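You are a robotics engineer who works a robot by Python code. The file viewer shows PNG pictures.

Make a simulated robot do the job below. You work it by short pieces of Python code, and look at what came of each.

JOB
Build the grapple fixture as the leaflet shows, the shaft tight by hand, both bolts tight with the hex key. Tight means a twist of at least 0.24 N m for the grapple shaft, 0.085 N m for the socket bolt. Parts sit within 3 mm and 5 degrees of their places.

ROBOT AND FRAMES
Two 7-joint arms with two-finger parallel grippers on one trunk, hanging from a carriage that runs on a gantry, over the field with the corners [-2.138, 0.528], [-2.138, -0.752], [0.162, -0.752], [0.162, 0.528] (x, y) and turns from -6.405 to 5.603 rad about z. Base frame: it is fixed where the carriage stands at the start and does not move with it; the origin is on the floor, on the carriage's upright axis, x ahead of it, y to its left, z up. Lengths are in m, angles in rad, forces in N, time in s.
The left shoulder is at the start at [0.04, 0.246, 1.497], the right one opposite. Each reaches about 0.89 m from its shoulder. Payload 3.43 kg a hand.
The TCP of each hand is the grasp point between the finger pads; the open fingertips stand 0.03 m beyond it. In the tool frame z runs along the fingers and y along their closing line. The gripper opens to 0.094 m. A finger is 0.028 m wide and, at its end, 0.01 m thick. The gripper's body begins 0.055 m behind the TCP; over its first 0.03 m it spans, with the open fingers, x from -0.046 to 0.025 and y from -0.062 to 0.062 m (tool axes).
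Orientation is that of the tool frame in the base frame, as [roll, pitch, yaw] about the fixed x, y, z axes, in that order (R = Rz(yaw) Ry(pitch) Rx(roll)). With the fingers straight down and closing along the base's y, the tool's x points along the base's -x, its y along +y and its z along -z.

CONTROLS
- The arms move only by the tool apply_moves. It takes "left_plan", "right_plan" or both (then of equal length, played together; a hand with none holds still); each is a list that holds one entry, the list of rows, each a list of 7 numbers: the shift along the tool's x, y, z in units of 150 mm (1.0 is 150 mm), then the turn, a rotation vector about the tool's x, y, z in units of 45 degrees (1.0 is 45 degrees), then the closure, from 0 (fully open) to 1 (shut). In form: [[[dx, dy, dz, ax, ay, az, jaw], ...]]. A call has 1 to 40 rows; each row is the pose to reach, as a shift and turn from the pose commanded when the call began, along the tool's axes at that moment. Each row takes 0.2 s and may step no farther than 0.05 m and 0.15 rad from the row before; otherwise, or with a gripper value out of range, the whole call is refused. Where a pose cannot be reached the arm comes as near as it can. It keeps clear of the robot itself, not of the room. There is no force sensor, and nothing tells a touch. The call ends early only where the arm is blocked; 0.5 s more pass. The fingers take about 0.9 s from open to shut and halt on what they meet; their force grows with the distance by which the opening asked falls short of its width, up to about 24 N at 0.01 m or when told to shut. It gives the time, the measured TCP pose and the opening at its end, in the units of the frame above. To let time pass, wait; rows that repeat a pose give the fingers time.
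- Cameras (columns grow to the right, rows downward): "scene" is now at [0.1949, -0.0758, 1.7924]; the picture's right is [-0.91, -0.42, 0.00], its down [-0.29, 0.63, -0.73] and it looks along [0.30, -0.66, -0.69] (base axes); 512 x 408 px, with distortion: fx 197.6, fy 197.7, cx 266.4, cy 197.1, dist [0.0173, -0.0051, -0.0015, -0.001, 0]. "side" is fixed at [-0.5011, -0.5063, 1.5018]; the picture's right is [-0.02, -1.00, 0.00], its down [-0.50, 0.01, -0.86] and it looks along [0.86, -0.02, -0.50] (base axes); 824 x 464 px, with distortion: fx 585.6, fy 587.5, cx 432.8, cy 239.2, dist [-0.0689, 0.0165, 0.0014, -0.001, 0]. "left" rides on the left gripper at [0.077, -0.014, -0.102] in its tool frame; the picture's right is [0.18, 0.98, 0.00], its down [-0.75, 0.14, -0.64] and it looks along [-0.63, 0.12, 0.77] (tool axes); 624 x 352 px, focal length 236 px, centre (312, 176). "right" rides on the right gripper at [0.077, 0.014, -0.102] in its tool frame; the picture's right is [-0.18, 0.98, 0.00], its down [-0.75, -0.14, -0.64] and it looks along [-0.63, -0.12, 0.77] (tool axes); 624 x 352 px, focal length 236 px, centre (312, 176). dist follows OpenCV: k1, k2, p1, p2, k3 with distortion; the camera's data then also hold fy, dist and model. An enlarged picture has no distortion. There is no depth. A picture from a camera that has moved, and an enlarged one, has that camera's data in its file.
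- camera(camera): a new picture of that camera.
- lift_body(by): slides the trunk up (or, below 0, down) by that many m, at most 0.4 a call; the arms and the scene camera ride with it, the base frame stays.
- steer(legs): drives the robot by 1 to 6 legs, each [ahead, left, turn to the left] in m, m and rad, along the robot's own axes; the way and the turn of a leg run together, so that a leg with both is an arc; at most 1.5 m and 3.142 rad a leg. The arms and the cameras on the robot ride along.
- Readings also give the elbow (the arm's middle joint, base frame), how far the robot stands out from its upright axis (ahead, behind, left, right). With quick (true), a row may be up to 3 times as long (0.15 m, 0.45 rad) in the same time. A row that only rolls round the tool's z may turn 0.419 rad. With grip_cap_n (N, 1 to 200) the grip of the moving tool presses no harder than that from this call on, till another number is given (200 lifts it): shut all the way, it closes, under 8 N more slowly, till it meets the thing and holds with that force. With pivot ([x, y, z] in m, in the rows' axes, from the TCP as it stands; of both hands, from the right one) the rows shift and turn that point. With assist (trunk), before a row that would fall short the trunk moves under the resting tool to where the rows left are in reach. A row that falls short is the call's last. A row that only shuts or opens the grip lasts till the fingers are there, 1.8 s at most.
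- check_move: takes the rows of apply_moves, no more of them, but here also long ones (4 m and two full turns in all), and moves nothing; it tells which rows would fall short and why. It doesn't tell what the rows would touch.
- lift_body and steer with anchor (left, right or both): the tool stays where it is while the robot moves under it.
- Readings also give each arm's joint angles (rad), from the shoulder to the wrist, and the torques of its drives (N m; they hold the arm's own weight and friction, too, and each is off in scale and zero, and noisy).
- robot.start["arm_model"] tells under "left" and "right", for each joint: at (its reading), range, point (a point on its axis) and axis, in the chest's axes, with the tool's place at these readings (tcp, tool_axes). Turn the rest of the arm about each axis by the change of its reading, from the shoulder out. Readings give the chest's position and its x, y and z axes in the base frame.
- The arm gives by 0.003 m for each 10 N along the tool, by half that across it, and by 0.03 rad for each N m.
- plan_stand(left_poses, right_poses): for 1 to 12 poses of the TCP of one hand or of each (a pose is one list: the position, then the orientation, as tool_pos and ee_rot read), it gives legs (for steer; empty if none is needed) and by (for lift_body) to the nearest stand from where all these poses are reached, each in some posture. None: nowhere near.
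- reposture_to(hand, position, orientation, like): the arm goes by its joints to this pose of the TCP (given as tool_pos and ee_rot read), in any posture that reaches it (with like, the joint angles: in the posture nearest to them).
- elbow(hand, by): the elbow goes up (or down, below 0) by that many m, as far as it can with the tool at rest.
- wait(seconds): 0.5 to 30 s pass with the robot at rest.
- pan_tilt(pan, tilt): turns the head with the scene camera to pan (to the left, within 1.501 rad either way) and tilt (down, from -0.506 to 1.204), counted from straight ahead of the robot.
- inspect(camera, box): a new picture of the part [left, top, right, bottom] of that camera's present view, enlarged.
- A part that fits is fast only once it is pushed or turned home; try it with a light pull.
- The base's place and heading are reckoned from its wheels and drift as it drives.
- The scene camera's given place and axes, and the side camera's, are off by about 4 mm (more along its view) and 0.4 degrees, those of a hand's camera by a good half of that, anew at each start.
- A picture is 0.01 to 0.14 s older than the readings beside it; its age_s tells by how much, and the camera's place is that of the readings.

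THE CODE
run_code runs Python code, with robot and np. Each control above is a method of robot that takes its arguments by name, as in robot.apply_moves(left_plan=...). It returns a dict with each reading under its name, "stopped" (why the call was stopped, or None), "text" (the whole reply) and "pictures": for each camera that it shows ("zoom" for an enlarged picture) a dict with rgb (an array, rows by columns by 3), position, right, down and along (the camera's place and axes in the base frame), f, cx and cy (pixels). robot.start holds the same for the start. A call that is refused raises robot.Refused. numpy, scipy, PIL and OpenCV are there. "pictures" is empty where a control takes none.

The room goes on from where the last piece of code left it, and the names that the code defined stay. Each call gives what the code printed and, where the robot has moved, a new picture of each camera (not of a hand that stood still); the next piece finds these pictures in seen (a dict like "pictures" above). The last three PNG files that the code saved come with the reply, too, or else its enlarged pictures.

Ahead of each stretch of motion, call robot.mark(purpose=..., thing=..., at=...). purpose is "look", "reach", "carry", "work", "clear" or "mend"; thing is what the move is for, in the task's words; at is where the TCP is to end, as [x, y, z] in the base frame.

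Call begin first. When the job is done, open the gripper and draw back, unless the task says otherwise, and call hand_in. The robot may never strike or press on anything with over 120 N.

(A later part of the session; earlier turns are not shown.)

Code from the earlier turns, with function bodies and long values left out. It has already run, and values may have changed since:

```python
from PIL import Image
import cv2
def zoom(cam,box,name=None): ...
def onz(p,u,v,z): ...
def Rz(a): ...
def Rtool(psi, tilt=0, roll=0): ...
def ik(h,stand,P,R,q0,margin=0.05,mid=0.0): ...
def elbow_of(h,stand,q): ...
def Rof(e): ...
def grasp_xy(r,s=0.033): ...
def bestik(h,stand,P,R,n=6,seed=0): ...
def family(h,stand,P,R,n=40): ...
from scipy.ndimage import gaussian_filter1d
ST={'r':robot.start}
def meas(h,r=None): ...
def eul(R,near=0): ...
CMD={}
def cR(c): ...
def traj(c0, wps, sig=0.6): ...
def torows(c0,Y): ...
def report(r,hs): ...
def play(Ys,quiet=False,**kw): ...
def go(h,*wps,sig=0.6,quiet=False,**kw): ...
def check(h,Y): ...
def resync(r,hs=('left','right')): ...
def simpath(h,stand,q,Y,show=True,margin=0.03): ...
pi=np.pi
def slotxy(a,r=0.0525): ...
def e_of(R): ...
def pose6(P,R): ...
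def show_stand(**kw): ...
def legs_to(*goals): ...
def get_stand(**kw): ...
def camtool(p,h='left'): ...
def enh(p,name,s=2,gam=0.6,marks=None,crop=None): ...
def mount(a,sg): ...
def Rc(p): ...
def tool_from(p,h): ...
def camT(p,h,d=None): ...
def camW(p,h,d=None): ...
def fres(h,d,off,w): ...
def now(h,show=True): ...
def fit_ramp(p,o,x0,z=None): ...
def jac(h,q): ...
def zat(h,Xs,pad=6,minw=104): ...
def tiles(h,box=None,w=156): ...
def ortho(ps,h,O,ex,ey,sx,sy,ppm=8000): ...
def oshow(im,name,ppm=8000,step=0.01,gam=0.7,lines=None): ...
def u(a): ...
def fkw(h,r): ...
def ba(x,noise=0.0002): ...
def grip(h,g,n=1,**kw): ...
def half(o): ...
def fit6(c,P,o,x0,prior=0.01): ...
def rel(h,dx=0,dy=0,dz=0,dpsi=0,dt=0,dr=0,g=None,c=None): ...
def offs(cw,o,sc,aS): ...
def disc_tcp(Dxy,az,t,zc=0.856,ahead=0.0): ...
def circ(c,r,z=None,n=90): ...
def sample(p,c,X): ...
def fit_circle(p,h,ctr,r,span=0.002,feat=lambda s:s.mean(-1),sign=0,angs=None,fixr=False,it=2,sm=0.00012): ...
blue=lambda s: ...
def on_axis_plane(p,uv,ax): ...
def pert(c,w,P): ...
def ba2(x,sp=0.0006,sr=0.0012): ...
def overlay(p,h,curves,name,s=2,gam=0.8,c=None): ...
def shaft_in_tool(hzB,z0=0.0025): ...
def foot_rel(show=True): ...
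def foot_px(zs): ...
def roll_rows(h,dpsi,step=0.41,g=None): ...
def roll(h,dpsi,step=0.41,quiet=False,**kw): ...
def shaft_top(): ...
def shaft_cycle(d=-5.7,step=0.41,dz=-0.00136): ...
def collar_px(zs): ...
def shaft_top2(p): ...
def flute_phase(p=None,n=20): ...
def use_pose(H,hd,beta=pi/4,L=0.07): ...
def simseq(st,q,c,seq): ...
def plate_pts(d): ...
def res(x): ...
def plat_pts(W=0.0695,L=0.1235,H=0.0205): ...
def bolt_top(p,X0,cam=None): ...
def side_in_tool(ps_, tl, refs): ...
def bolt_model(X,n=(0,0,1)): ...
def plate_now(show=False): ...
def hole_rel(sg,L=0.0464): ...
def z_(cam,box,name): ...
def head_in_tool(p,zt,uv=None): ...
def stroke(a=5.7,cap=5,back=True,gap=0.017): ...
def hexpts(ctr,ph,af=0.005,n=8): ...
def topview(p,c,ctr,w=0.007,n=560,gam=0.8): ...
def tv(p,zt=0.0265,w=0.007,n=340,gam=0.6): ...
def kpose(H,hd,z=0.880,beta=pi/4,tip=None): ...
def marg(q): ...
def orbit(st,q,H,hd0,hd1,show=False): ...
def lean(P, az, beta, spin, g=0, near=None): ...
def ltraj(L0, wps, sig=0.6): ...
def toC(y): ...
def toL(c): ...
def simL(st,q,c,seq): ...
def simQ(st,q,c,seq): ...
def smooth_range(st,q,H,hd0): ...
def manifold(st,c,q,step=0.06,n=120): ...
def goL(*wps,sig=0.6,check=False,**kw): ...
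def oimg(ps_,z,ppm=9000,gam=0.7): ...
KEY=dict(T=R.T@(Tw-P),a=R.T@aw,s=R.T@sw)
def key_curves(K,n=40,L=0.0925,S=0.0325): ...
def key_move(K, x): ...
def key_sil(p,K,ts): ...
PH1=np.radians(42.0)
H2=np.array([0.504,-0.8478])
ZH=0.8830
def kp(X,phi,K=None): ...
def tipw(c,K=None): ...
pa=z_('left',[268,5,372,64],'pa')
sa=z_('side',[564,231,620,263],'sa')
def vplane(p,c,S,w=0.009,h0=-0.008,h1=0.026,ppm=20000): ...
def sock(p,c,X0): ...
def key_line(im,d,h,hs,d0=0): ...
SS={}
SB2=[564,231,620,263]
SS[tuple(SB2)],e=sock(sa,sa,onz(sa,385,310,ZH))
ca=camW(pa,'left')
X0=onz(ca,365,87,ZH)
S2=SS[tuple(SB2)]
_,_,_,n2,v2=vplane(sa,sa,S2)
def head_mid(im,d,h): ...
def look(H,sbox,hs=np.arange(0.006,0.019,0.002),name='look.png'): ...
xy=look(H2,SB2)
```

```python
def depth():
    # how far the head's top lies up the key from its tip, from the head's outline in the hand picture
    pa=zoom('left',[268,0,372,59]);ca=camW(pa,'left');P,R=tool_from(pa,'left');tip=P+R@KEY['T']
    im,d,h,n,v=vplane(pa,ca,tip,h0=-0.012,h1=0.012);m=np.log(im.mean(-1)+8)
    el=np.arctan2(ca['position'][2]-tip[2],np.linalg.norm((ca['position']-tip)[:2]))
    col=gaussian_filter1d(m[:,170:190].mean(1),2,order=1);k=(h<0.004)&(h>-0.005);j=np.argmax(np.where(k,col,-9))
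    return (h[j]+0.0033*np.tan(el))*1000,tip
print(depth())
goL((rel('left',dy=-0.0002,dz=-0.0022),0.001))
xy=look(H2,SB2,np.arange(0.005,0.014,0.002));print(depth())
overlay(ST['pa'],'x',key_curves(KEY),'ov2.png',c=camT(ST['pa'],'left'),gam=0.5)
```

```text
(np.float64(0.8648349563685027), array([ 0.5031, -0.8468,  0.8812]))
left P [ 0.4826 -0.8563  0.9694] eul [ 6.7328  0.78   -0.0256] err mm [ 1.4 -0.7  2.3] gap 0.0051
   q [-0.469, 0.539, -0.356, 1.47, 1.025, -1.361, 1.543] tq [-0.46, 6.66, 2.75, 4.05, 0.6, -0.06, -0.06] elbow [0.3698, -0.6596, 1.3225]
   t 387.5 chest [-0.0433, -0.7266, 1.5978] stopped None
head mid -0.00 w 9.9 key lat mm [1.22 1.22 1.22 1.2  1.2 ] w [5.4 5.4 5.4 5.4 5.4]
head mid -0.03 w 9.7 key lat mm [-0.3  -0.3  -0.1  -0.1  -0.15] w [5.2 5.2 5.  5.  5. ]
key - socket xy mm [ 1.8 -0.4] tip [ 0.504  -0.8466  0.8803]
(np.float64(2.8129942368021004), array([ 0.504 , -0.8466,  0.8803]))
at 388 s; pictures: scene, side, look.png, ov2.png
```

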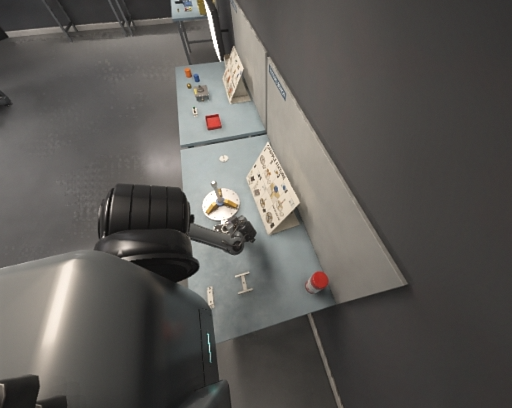

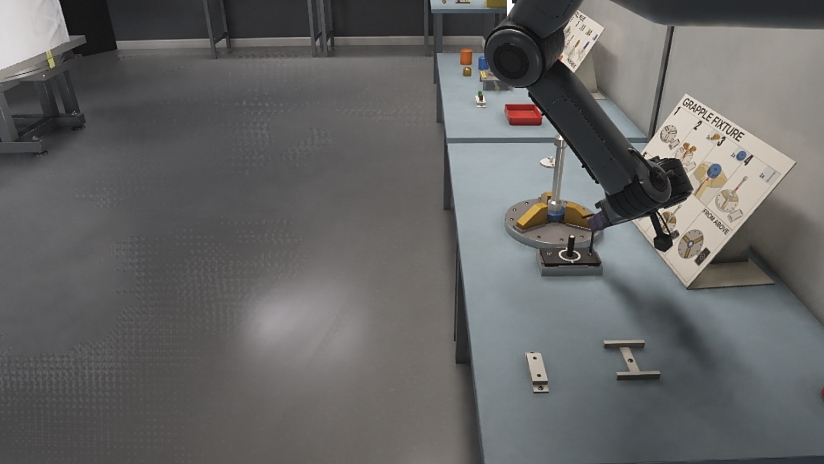

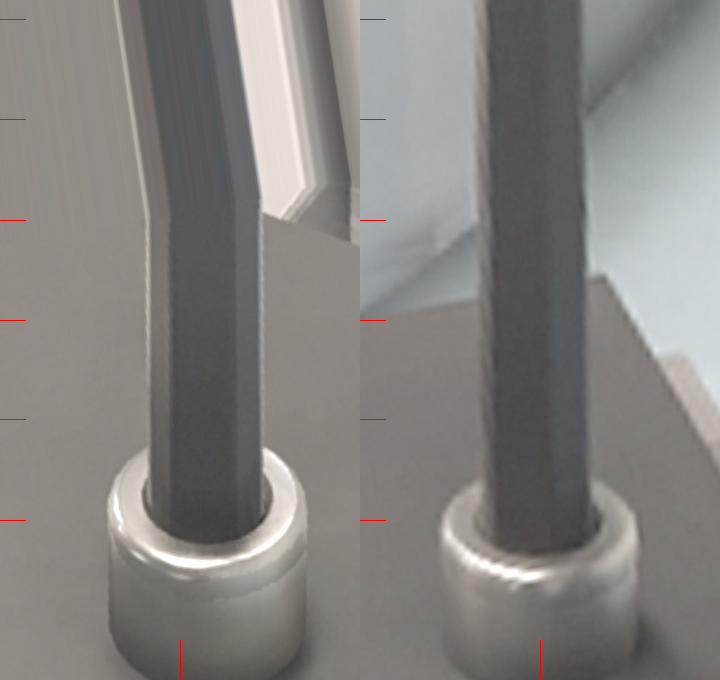

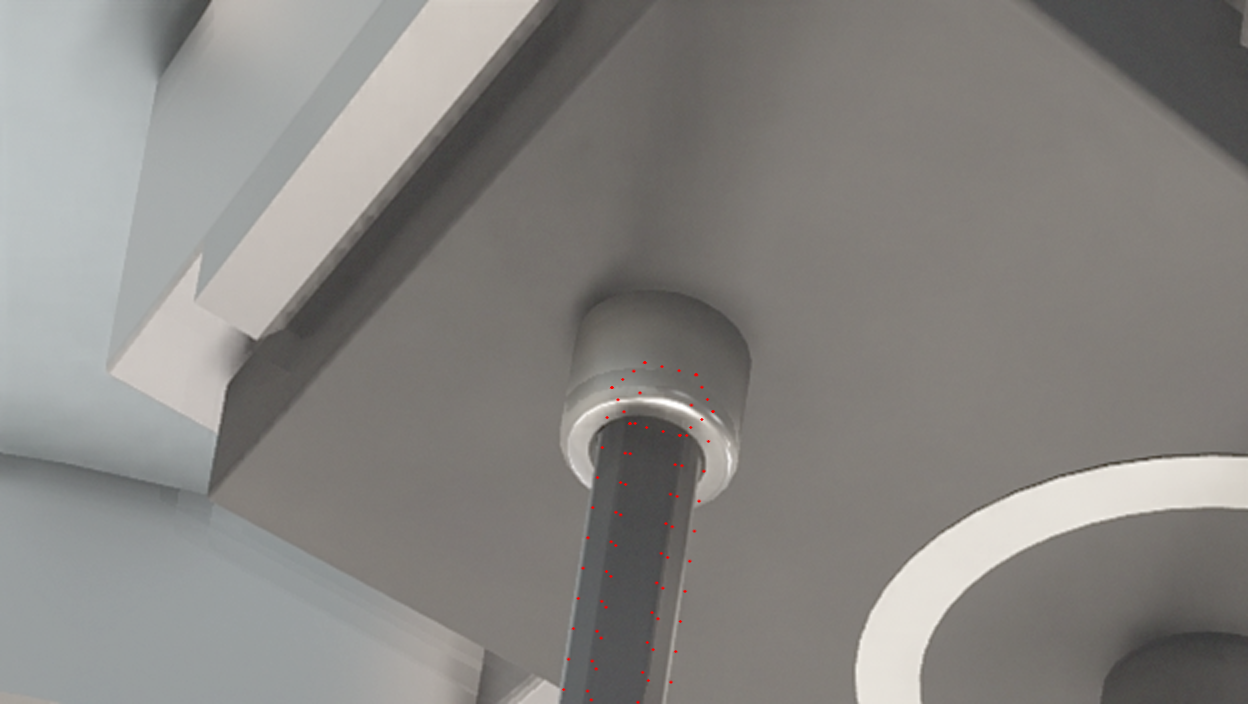

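```python
goL((rel('left',dz=-0.0011),0.001),quiet=True);print(depth())
def orbY(ang,step=0.06,dz=0,dxy=(0,0)):
    c=CMD['left'];X=tipw(c);n=int(np.ceil(abs(ang)/step))+1;w=np.ones(n);w[0]=w[-1]=0.5;f=np.cumsum(w)/w.sum();Y=[]
    for t in f:
        R=Rz(t*ang)@cR(c);Y.append(np.r_[X+t*np.r_[dxy,dz]-R@KEY['T'],eul(R,c[3]+t*ang),0])
    return np.array(Y)
print(robot.check_move(left_plan=[torows(CMD['left'],orbY(-2.6,0.07))])['text'])
def kview():
    ims=[]
    pa=zoom('left',[268,0,372,59]);pb=zoom('left',[268,70,372,129]);pc=zoom('left',[320,160,372,190])
    out=[]
    for p,t0,t1 in ((pb,0.038,0.058),(pa,-0.006,0.016)):
        c=camT(p,'left');d=np.arange(-0.007,0.007,1/20000);t=np.arange(t1,t0,-1/20000)
        X=KEY['T']-t[:,None,None]*KEY['a']-d[None,:,None]*KEY['s'];out.append(np.clip(255*(sample(p,c,X)/255.*1.5)**0.6,0,255).astype(np.uint8))
    out.append(cv2.resize(np.clip(255*(pc['rgb'][:,250:530]/255.*1.5)**0.6,0,255).astype(np.uint8),(280,300))[80:240])
    im=np.concatenate(out,0);cv2.line(im,(140,0),(140,20),(255,0,0),1);cv2.line(im,(140,400),(140,420),(255,0,0),1);cv2.line(im,(0,720),(20,720),(255,0,0),1);return im
KV=[kview()];report(ST['r'],['left'])
play({'left':orbY(-np.radians(40))});print(depth());KV.append(kview())
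Image.fromarray(np.concatenate(KV,1)).save('kv.png');sa=z_('side',SB2,'sa')
```

```text
(np.float64(2.8129187348748186), array([ 0.5023, -0.8477,  0.8792]))
every row is in reach
left P [ 0.4826 -0.8567  0.9694] eul [ 6.7328  0.783  -0.0246] err mm [ 1.4 -1.1  3.4] gap 0.0051
   q [-0.466, 0.543, -0.361, 1.466, 1.028, -1.365, 1.541] tq [-0.46, 6.56, 2.67, 4.36, 0.5, 0.22, -0.06] elbow [0.37, -0.6602, 1.3201]
   t 388.4 chest [-0.0433, -0.7265, 1.5977] stopped None
left P [ 0.4811 -0.8416  0.968 ] eul [ 6.0386  0.787  -0.0316] err mm [ 0.7 -1.8  2. ] gap 0.005
   q [-0.705, 0.712, -0.492, 1.588, 0.892, -0.864, 1.485] tq [-4.73, 6.58, 1.29, 3.78, 0.13, 0.06, 0.0] elbow [0.4129, -0.6137, 1.3795]
   t 391.2 chest [-0.0429, -0.7266, 1.5979] stopped None
(np.float64(2.748299056011006), array([ 0.5047, -0.8485,  0.8788]))
at 391 s; pictures: scene, left, side, kv.png, sa.png
```

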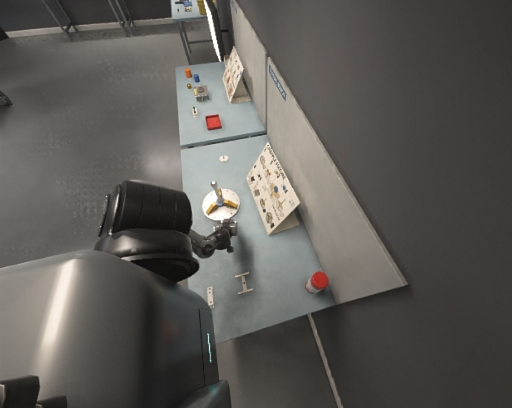

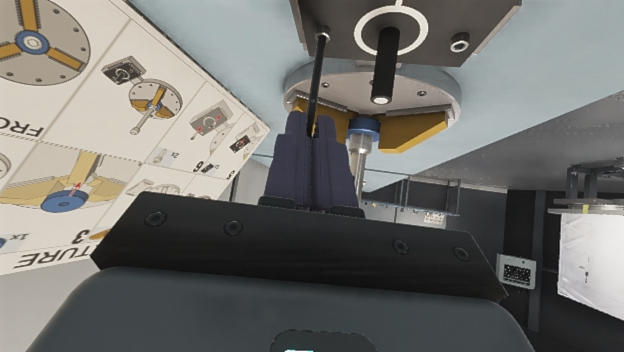

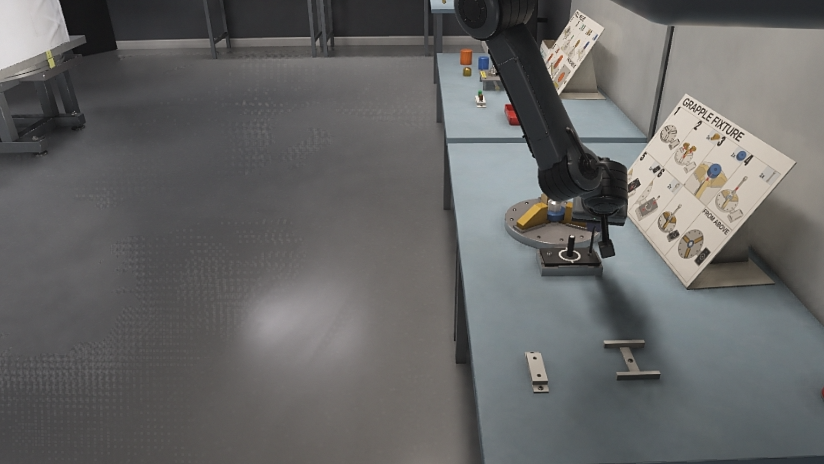

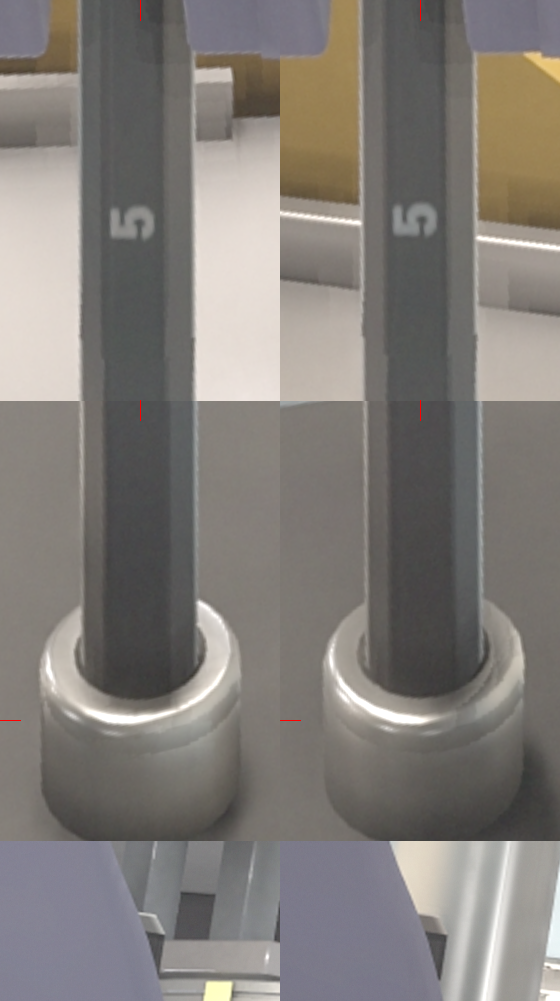

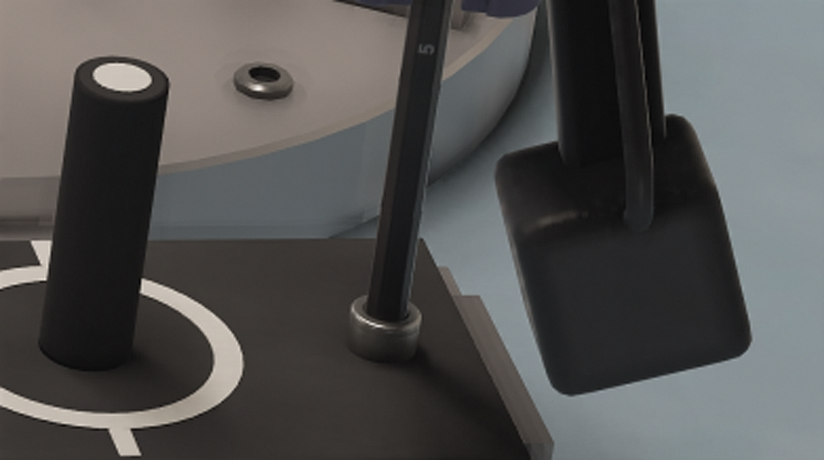

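```python
play({'left':orbY(-np.radians(40))});print(depth());KV.append(kview())
Image.fromarray(np.concatenate(KV,1)).save('kv.png');sa=z_('side',SB2,'sa')
```

```text
left P [ 0.4918 -0.8281  0.9694] eul [ 5.3476  0.791  -0.0346] err mm [ 1.8 -1.   3.4] gap 0.0046
   q [-0.805, 0.929, -0.661, 1.485, 0.838, -0.304, 1.417] tq [-6.73, 7.21, -0.74, 1.86, 0.29, -0.29, -0.04] elbow [0.4629, -0.6273, 1.4307]
   t 394.0 chest [-0.0431, -0.7267, 1.5976] stopped None
(np.float64(3.58503678298743), array([ 0.5038, -0.8475,  0.8788]))
at 394 s; pictures: scene, left, side, kv.png, sa.png
```

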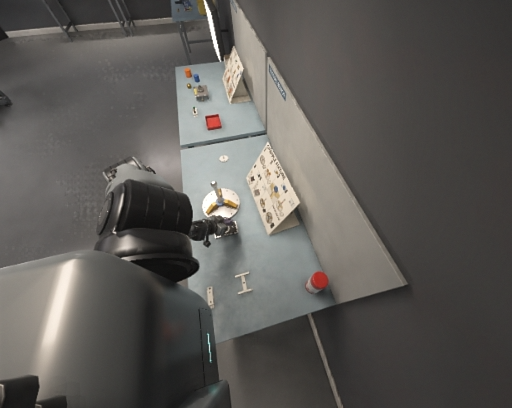

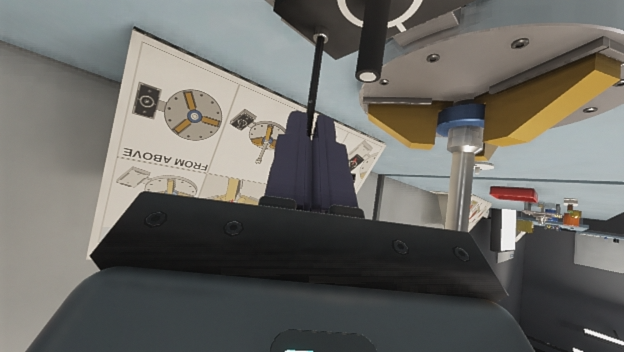

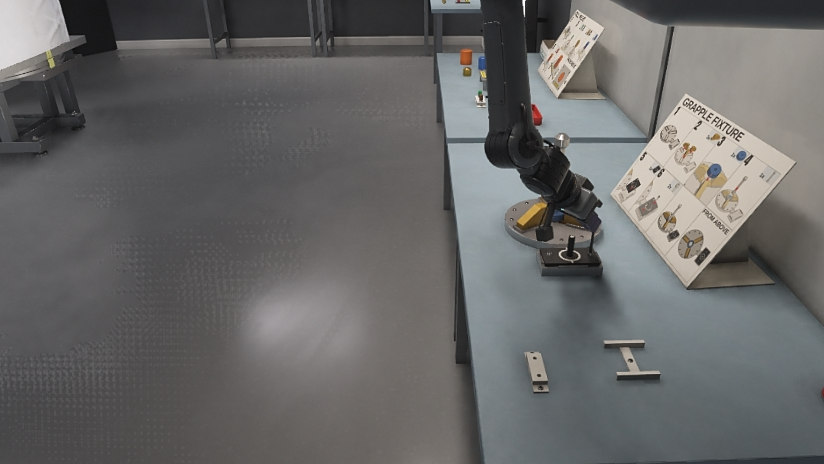

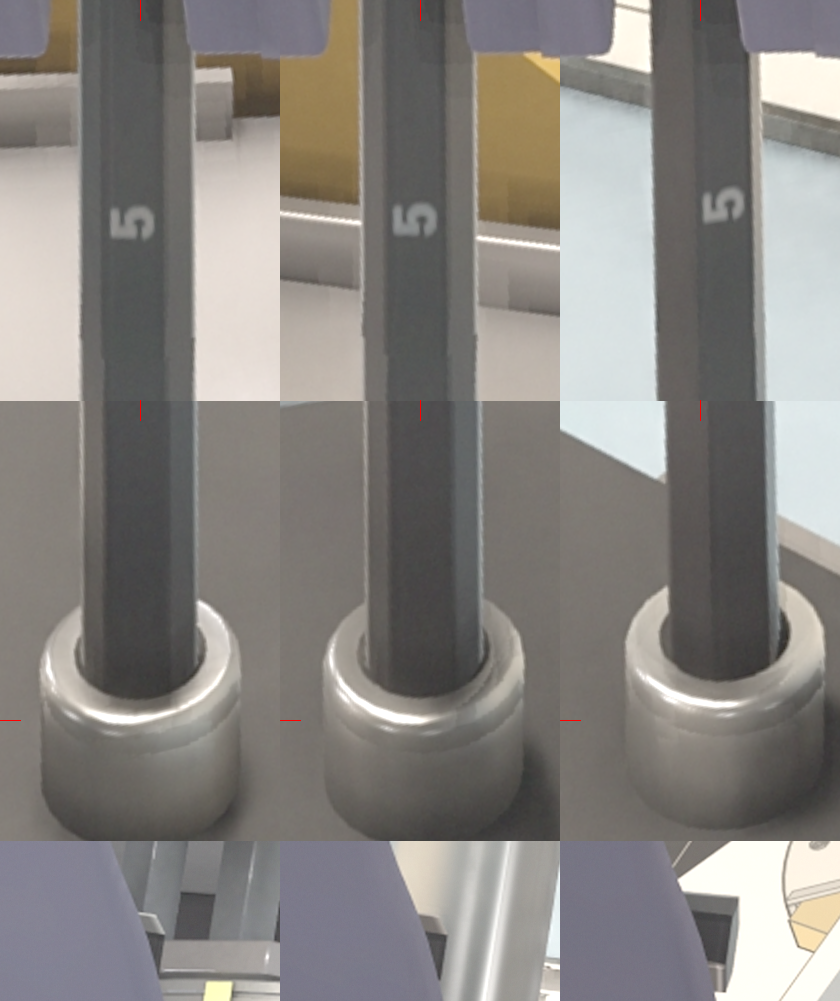

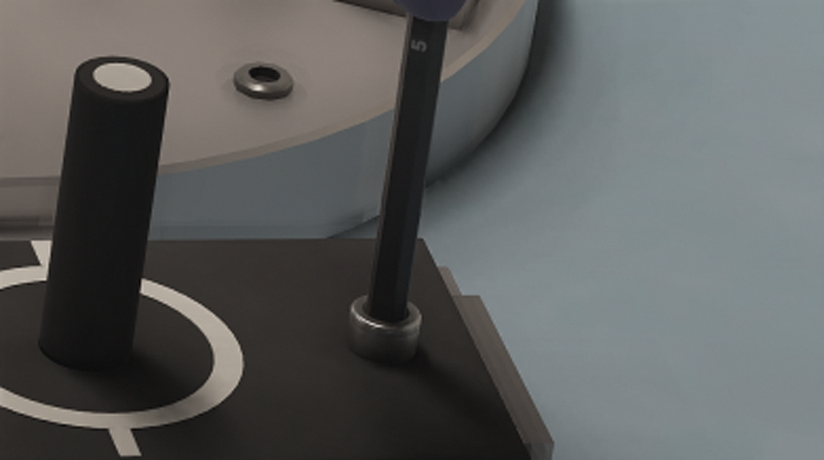

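```python
play({'left':orbY(-np.radians(35),0.05)});print(depth());KV.append(kview())
Image.fromarray(np.concatenate(KV,1)).save('kv.png');sa=z_('side',SB2,'sa')
```

```text
left P [ 0.5037 -0.8253  0.9687] eul [ 4.7366  0.791  -0.0336] err mm [ 0.3 -1.8  2.7] gap 0.0046
   q [-0.728, 1.045, -0.822, 1.251, 0.792, 0.216, 1.29] tq [-6.56, 11.31, 0.02, -0.33, 0.39, -0.14, -0.07] elbow [0.4839, -0.6555, 1.4458]
   t 396.9 chest [-0.0434, -0.7268, 1.5988] stopped None
(np.float64(1.2788930526283862), array([ 0.5035, -0.8489,  0.8776]))
at 397 s; pictures: scene, left, side, kv.png, sa.png
```

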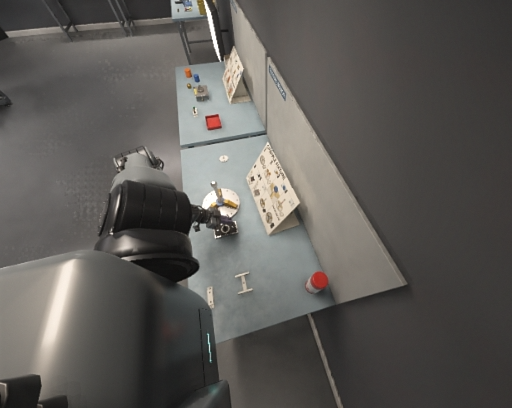

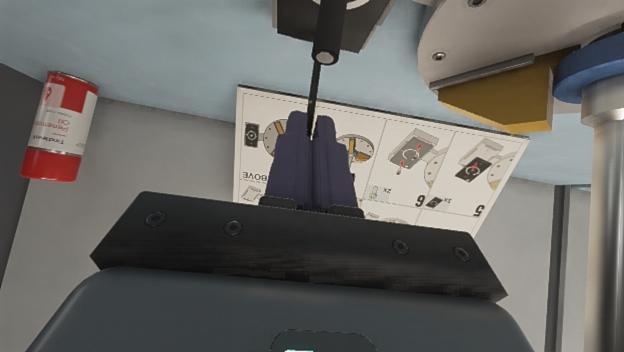

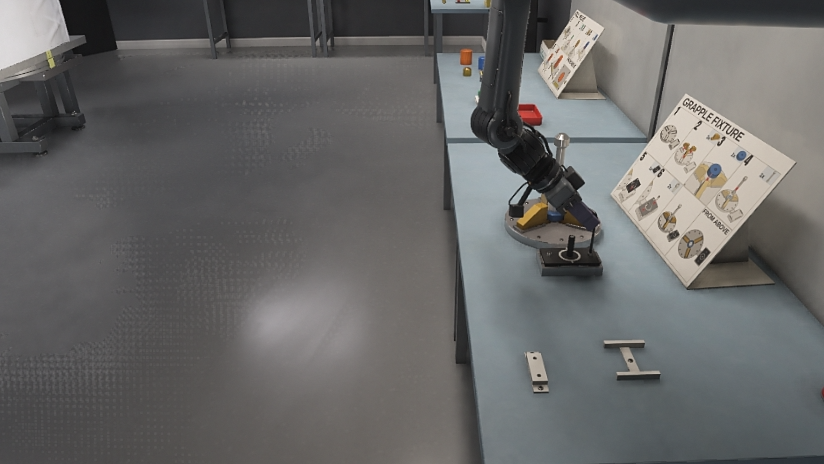

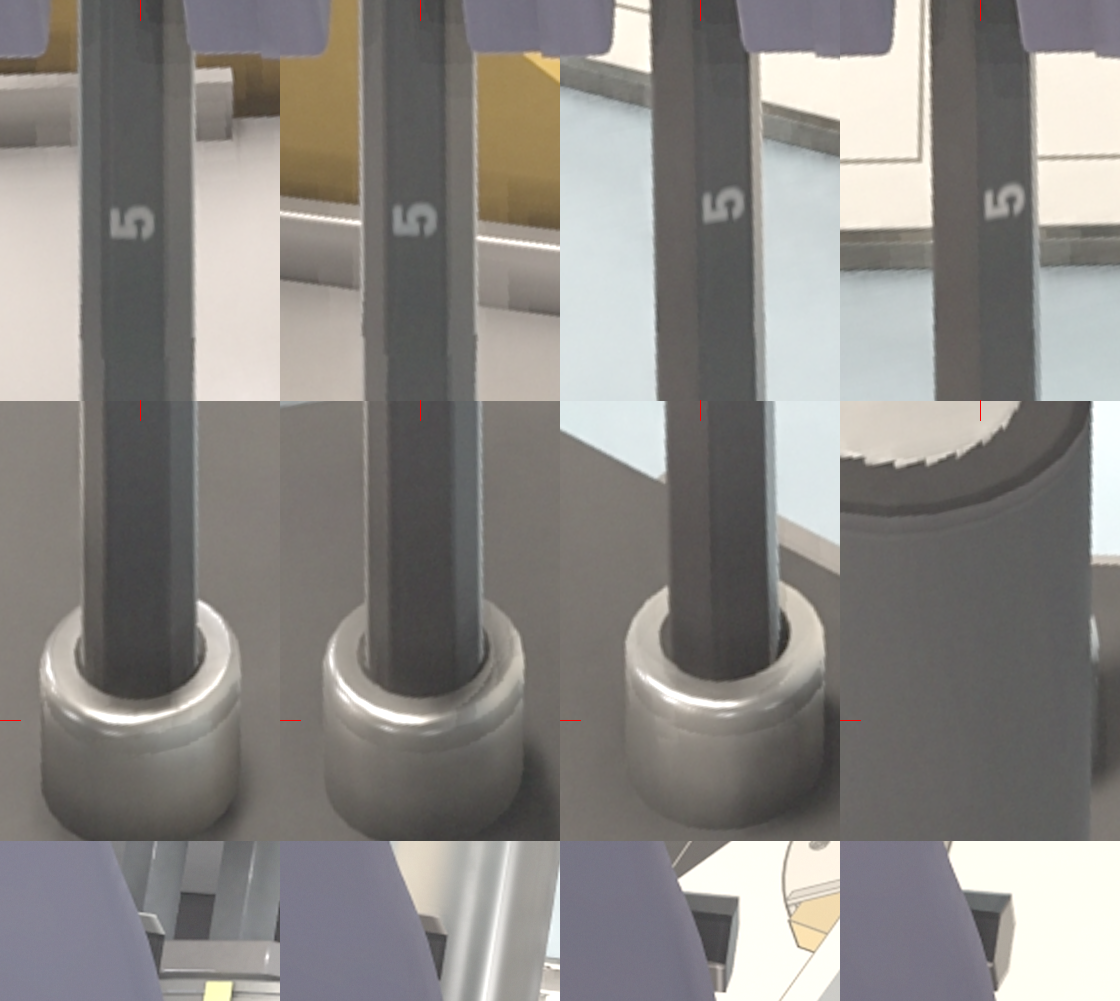

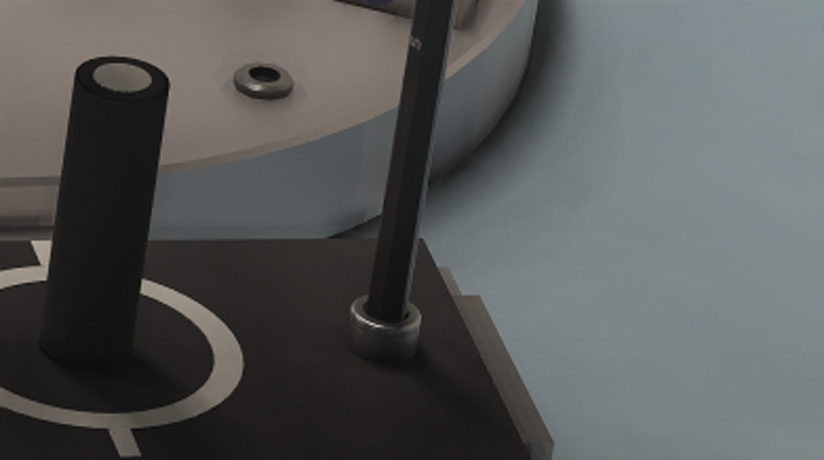

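```python
play({'left':orbY(-np.radians(30),0.05)});print(depth());KV.append(kview())
Image.fromarray(np.concatenate(KV,1)).save('kv.png');sa=z_('side',SB2,'sa')
```

```text
left P [ 0.5157 -0.83    0.9686] eul [ 4.2146  0.793  -0.0336] err mm [ 0.9 -3.   2.6] gap 0.0046
   q [-0.557, 1.087, -0.953, 1.012, 0.667, 0.67, 1.073] tq [-4.91, 14.48, 0.13, -2.27, 0.19, 0.09, -0.02] elbow [0.49, -0.6866, 1.4379]
   t 399.6 chest [-0.0434, -0.7268, 1.5988] stopped None
(np.float64(4.206875847345486), array([ 0.5018, -0.8492,  0.8794]))
at 400 s; pictures: scene, left, side, kv.png, sa.png
```

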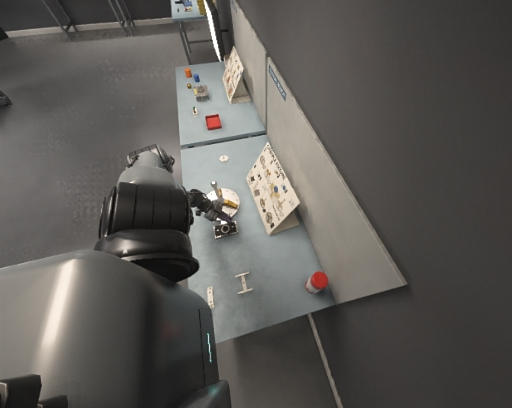

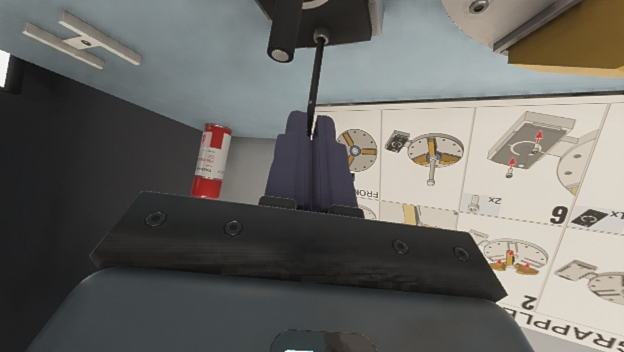

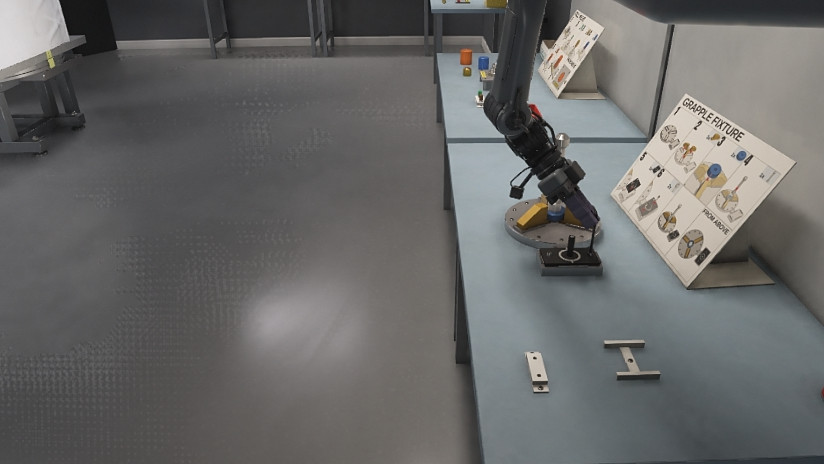

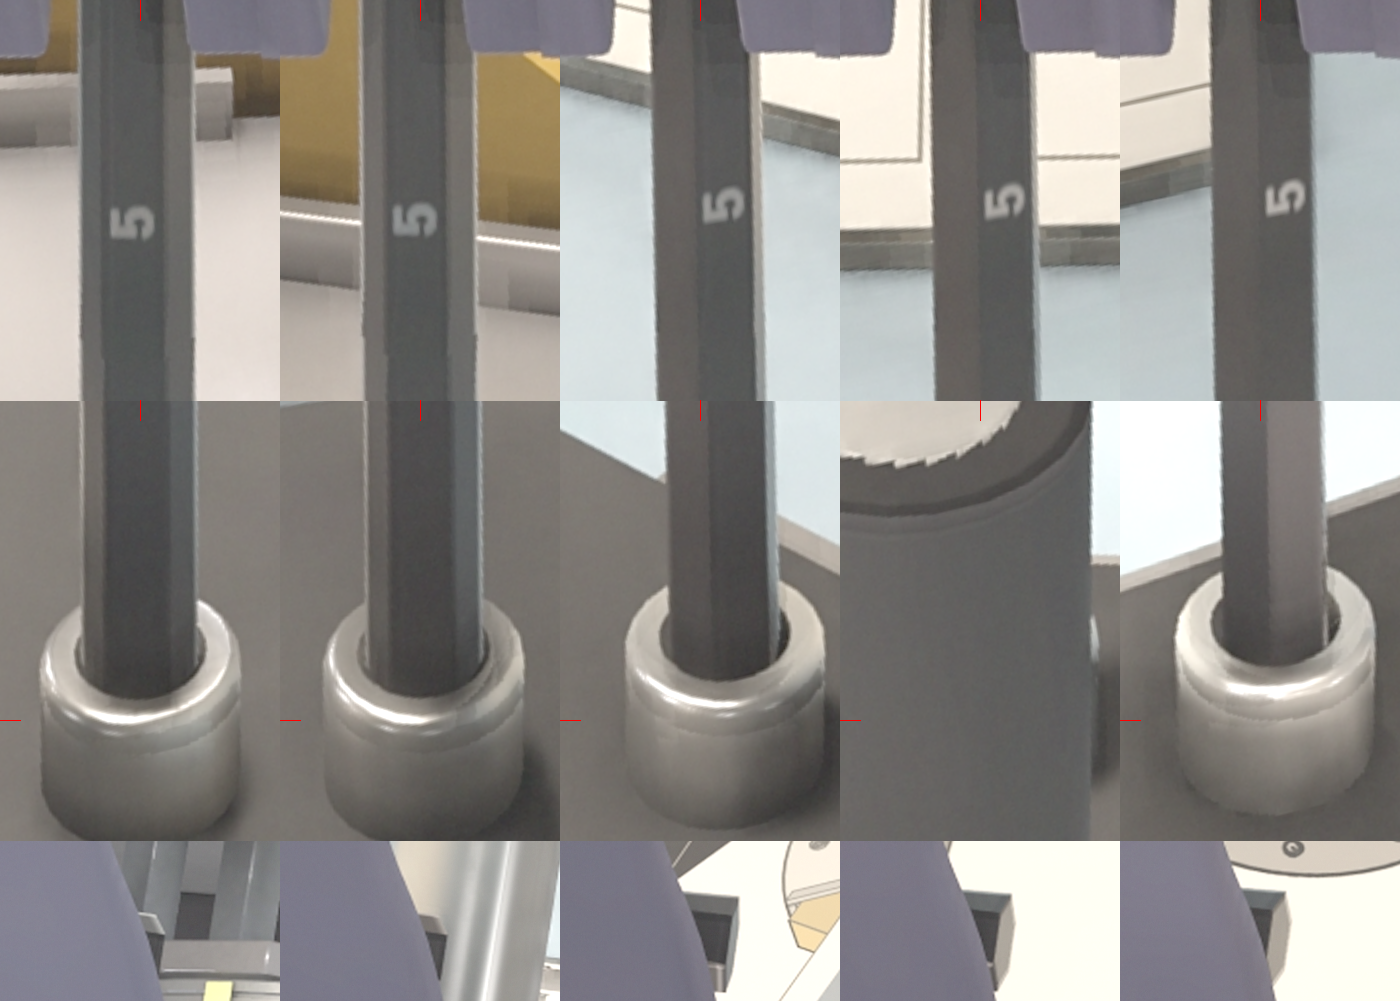

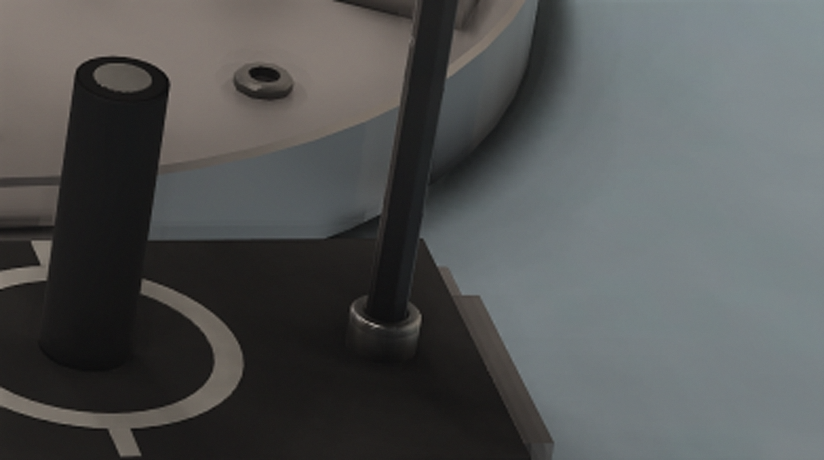

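```python
robot.mark(purpose='clear',thing='second socket bolt, hex key',at=[float(x) for x in rel('left',dz=0.012)[:3]])
Y1=orbY(np.radians(4),0.04);c=Y1[-1];Y2=traj(c,[(rel('left',dz=0.005,c=c),0.0015),(rel('left',dz=0.013,c=c),0.004)])
play({'left':np.r_[Y1,Y2]})
KV=[KV[0],KV[-1],kview()];Image.fromarray(np.concatenate(KV,1)).save('kv.png');sa=z_('side',SB2,'sa');pa=z_('left',[268,0,372,59],'pa')
```

```text
left P [ 0.5154 -0.8272  0.9793] eul [ 4.2756  0.787  -0.0326] err mm [ 2.  -1.   0.3] gap 0.0047
   q [-0.618, 1.127, -0.927, 1.1, 0.7, 0.59, 1.112] tq [-4.97, 14.39, 1.68, -0.73, 1.23, 0.24, 0.05] elbow [0.5, -0.6855, 1.453]
   t 402.2 chest [-0.0435, -0.7266, 1.5988] stopped None
at 402 s; pictures: scene, left, side, kv.png, sa.png, pa.png
```

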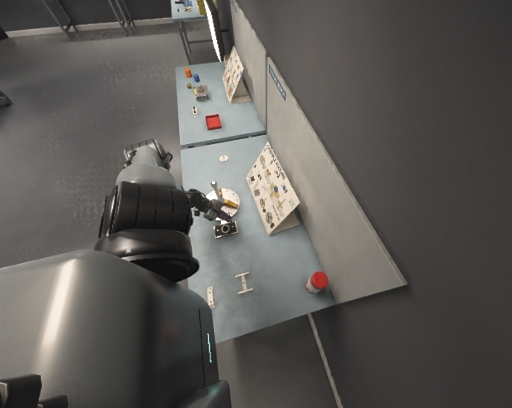

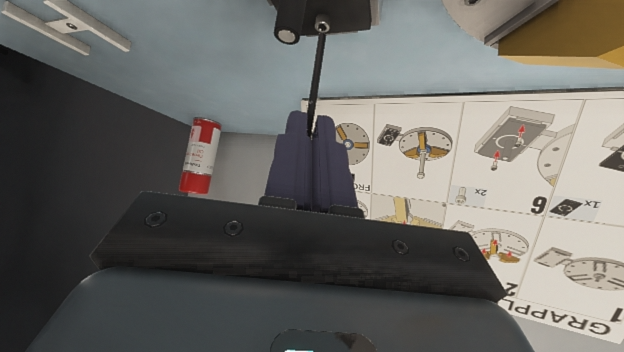

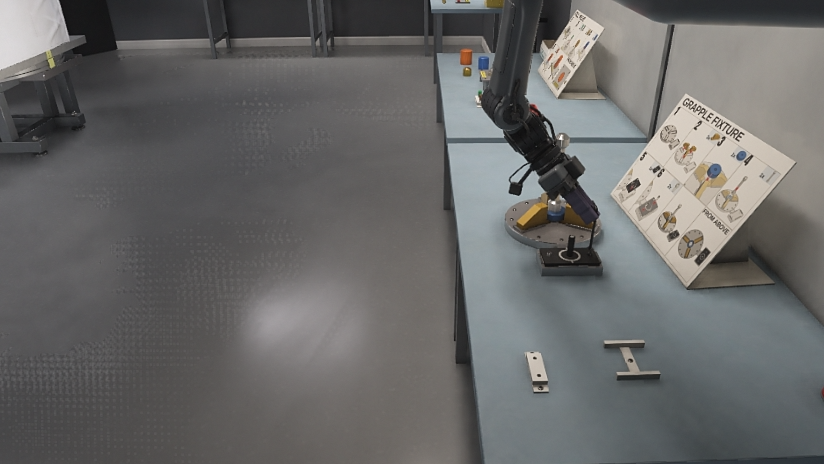

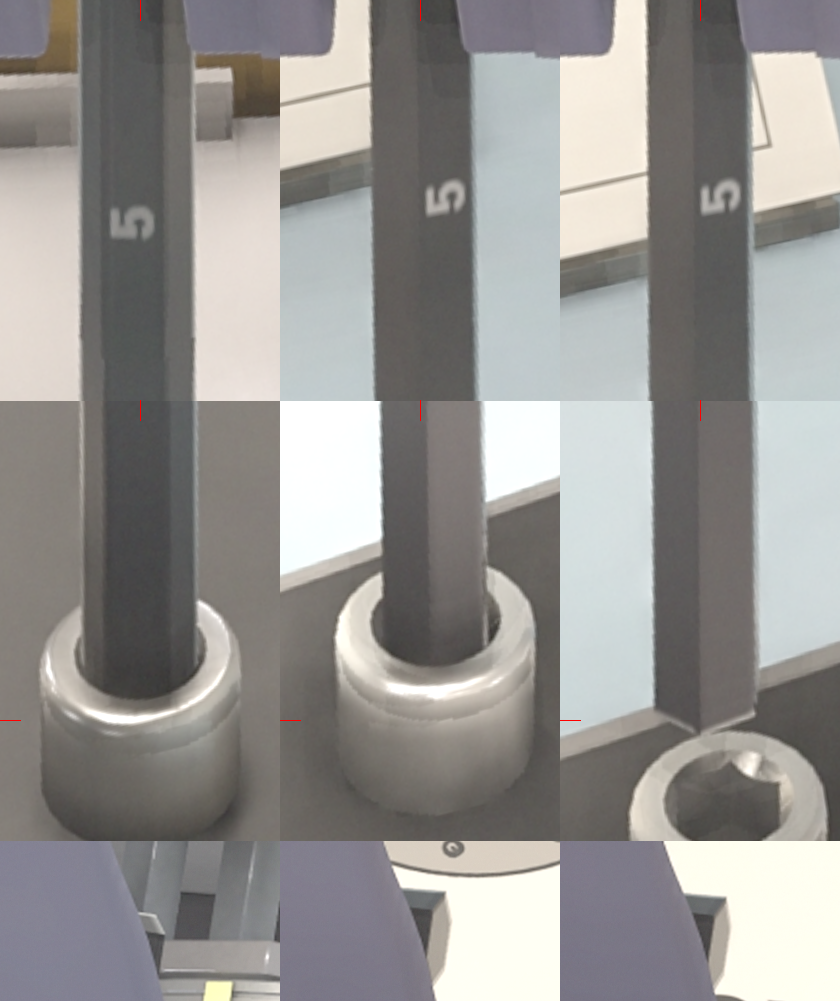

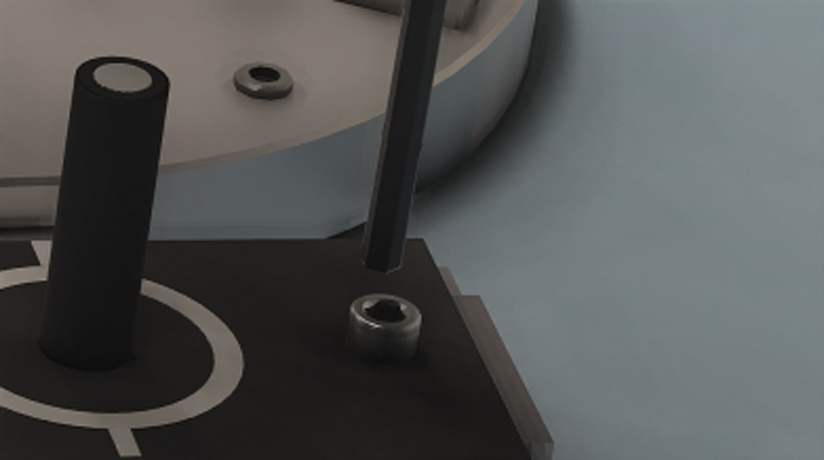

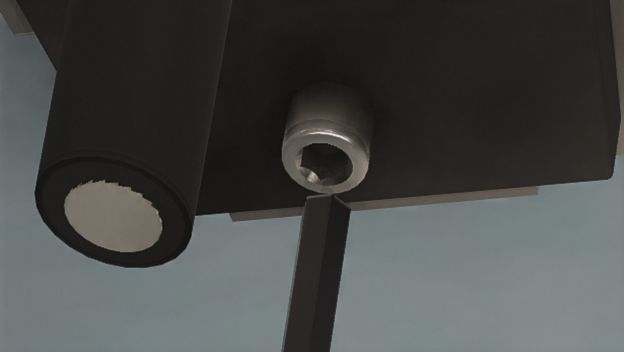

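```python
KEY1={k:v.copy() for k,v in KEY.items()}
KEY=key_move(KEY1,[-0.0058,0.00018,-0.0066,-np.radians(28.6),-0.0011]);print(KEY)
overlay(pa,'x',key_curves(KEY),'ov.png',c=camT(pa,'left'),gam=0.5)
pc=zoom('left',[290,90,394,200]);overlay(pc,'x',key_curves(KEY,S=0.0328),'ov2.png',c=camT(pc,'left'),gam=0.5)
ca=camW(pa,'left');X0=onz(ca,325,163,ZH);a,e=sock(pa,ca,X0);print(a,e)
Image.fromarray(topview(pa,ca,a,w=0.006,n=480,gam=0.5)).save('top2.png')
tl=now('left');Rw=cR(tl);print('axis',Rw@KEY['a'],'phase',np.degrees(np.arctan2(*(Rw@KEY['s'])[1::-1]))%60)
```

```text
{'T': array([0.0459, 0.0008, 0.0798]), 'a': array([0.6998, 0.0158, 0.7141]), 's': array([ 0.3362,  0.8748, -0.3488])}
[ 0.5024 -0.8499  0.883 ] 1.9802936579437456e-05
left cam-TCP [ 0.5164 -0.8266  0.9798] [ 4.2732  0.7844 -0.0301] minus cmd mm [ 2.93 -0.4   0.75] mrad [-2.   1.5 -2.4]
axis [-0.0091 -0.0059 -0.9999] phase 2.5898042174845983
at 402 s; pictures: ov.png, ov2.png, top2.png
```

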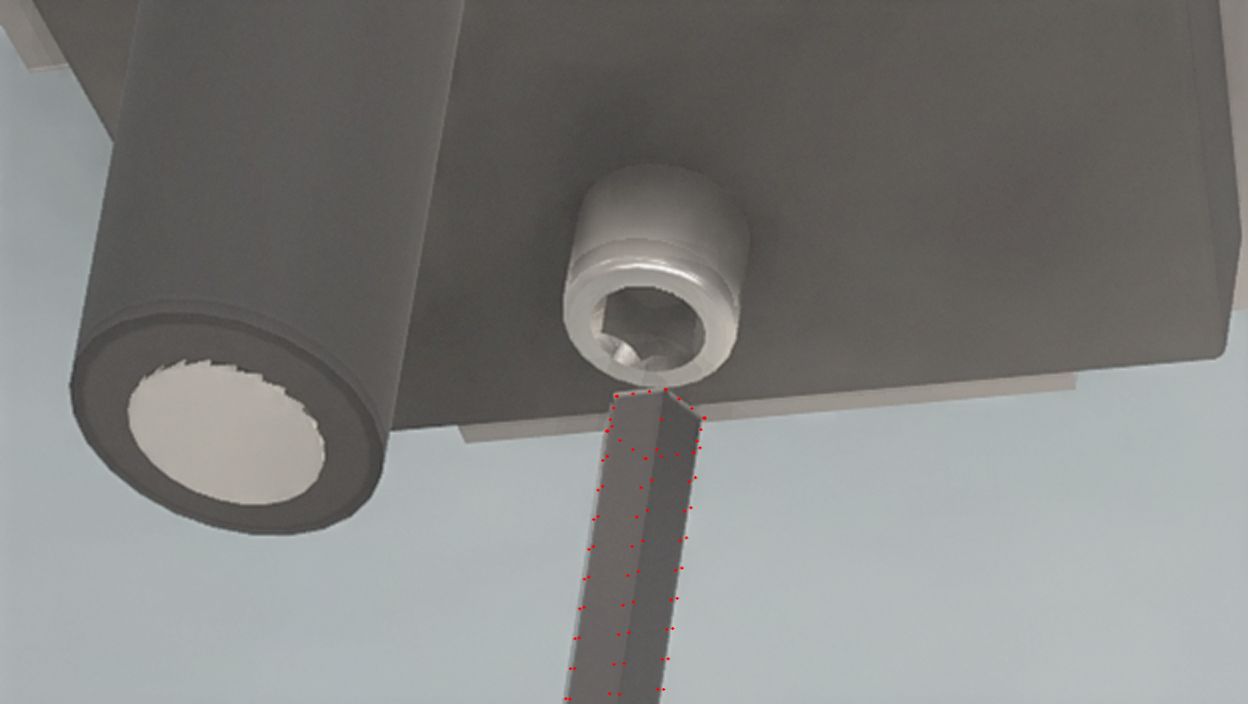

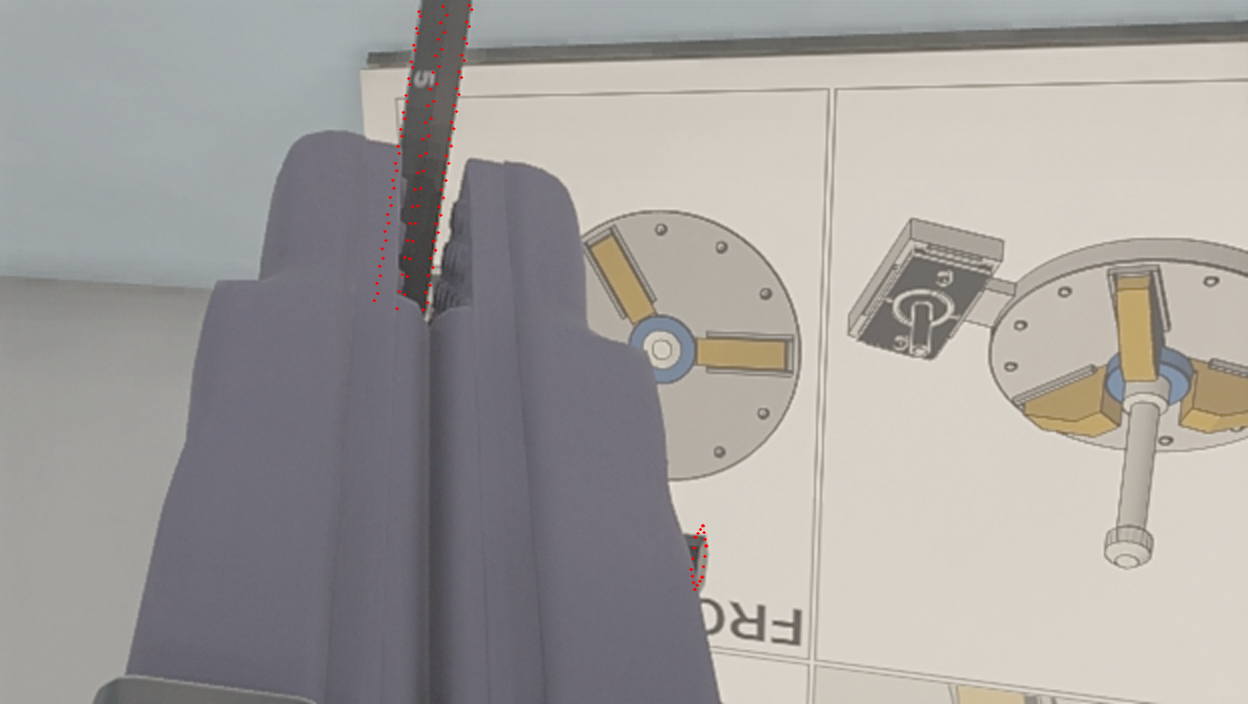

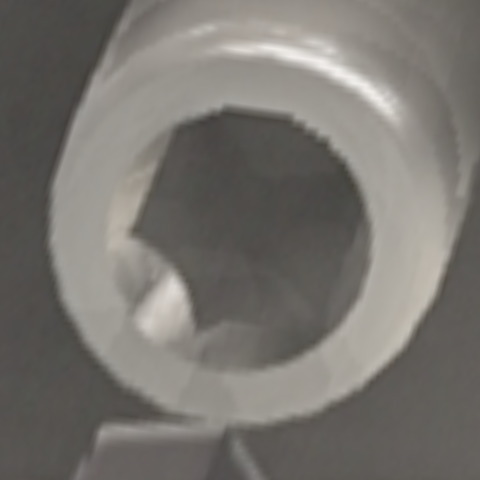

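```python
KEY['T']=KEY['T']-0.00012*np.array([0,1,0])
def kp(X,phi,K=None,near=None):
    K=K or KEY;a=K['a']/np.linalg.norm(K['a']);s=K['s']-a*(K['s']@a);s/=np.linalg.norm(s)
    A=np.c_[a,s,np.cross(a,s)];aw=np.array([0,0,-1.]);sw=np.array([np.cos(phi),np.sin(phi),0]);R=np.c_[aw,sw,np.cross(aw,sw)]@A.T
    return np.r_[np.array(X)-R@K['T'],eul(R,2*pi+phi-2.0),0]
st=(-0.0435,-0.7266,-1.572,1.5988);q=np.array(ST['r']['left_joint angles']);c=CMD['left'].copy()
fnow=np.arctan2(*(cR(c)@KEY['s'])[1::-1]);print(np.degrees(fnow),tipw(c))
H1=np.array([0.5035,-0.7630])
for f1 in (PH1+2*pi/3,PH1+pi/3):
    wps=[(kp([0.500,-0.849,0.915],fnow+0.1),0.008),(kp([0.487,-0.84,0.942],fnow+0.5),0.012,0.13),(kp([0.487,-0.772,0.942],f1-0.35),0.015,0.13),(kp([*H1,0.912],f1),0.010,0.1),(kp([*H1,ZH+0.007],f1),0.006)]
    Y=traj(c,wps);Q,e=simpath('left',st,q,Y);print(len(Y),e);print(Q[::5].round(2),Q[-1].round(2))
    print(robot.check_move(left_plan=[torows(c,Y)])['text'])
    qq=Q[-1]
    for a_ in range(0,125,5):
        cc=kp([*H1,0.880],f1-np.radians(a_));qq,e=ik('left',st,cc[:3],cR(cc),qq)
        if a_%20==0: print('    ',a_,qq.round(2),round(e,4))
```

```text
2.7991720737963077 [ 0.502  -0.847   0.8901]
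31 0.0001635116146004062
[[-0.63  1.13 -0.93  1.12  0.71  0.57  1.11]
 [-0.83  1.24 -0.86  1.43  0.87  0.21  1.25]
 [-0.94  1.15 -0.77  1.7   1.01 -0.33  1.4 ]
 [-0.91  0.96 -0.63  1.82  1.08 -0.83  1.49]
 [-0.77  0.77 -0.5   1.81  1.25 -1.3   1.5 ]
 [-0.63  0.52 -0.21  1.6   1.2  -1.51  1.51]
 [-0.59  0.42 -0.12  1.5   1.12 -1.43  1.5 ]] [-0.59  0.42 -0.12  1.5   1.12 -1.43  1.5 ]
every row is in reach
     0 [-0.57  0.38 -0.1   1.46  1.09 -1.39  1.51] 0.0
     20 [-0.71  0.41 -0.17  1.56  1.   -1.15  1.47] 0.0
     40 [-0.83  0.49 -0.25  1.6   0.92 -0.9   1.46] 0.0
     60 [-0.93  0.6  -0.34  1.59  0.87 -0.64  1.45] 0.0
     80 [-0.98  0.71 -0.43  1.52  0.86 -0.37  1.41] 0.0
     100 [-0.99  0.81 -0.52  1.41  0.85 -0.09  1.36] 0.0
     120 [-0.96  0.88 -0.61  1.26  0.84  0.19  1.29] 0.0
23 0.0001558429658364663
[[-0.63  1.13 -0.93  1.12  0.71  0.57  1.11]
 [-0.83  1.24 -0.87  1.42  0.87  0.22  1.24]
 [-0.96  1.13 -0.79  1.68  1.05 -0.29  1.39]
 [-0.95  0.93 -0.67  1.74  1.1  -0.69  1.52]
 [-0.86  0.82 -0.62  1.63  0.99 -0.8   1.63]] [-0.85  0.81 -0.62  1.61  0.98 -0.79  1.64]
every row is in reach
     0 [-0.83  0.79 -0.63  1.57  0.96 -0.78  1.65] 0.0
     20 [-0.85  0.87 -0.74  1.49  0.99 -0.5   1.57] 0.0
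     40 [-0.84  0.93 -0.85  1.37  1.01 -0.22  1.51] 0.0
     60 [-0.8   0.97 -0.94  1.22  1.01  0.06  1.43] 0.0
     80 [-0.73  0.99 -1.02  1.04  1.    0.35  1.35] 0.0
     100 [-0.62  0.99 -1.1   0.85  0.97  0.65  1.24] 0.0
     120 [-0.48  0.99 -1.21  0.68  0.91  0.92  1.09] 0.0
at 402 s; pictures: scene, side
```

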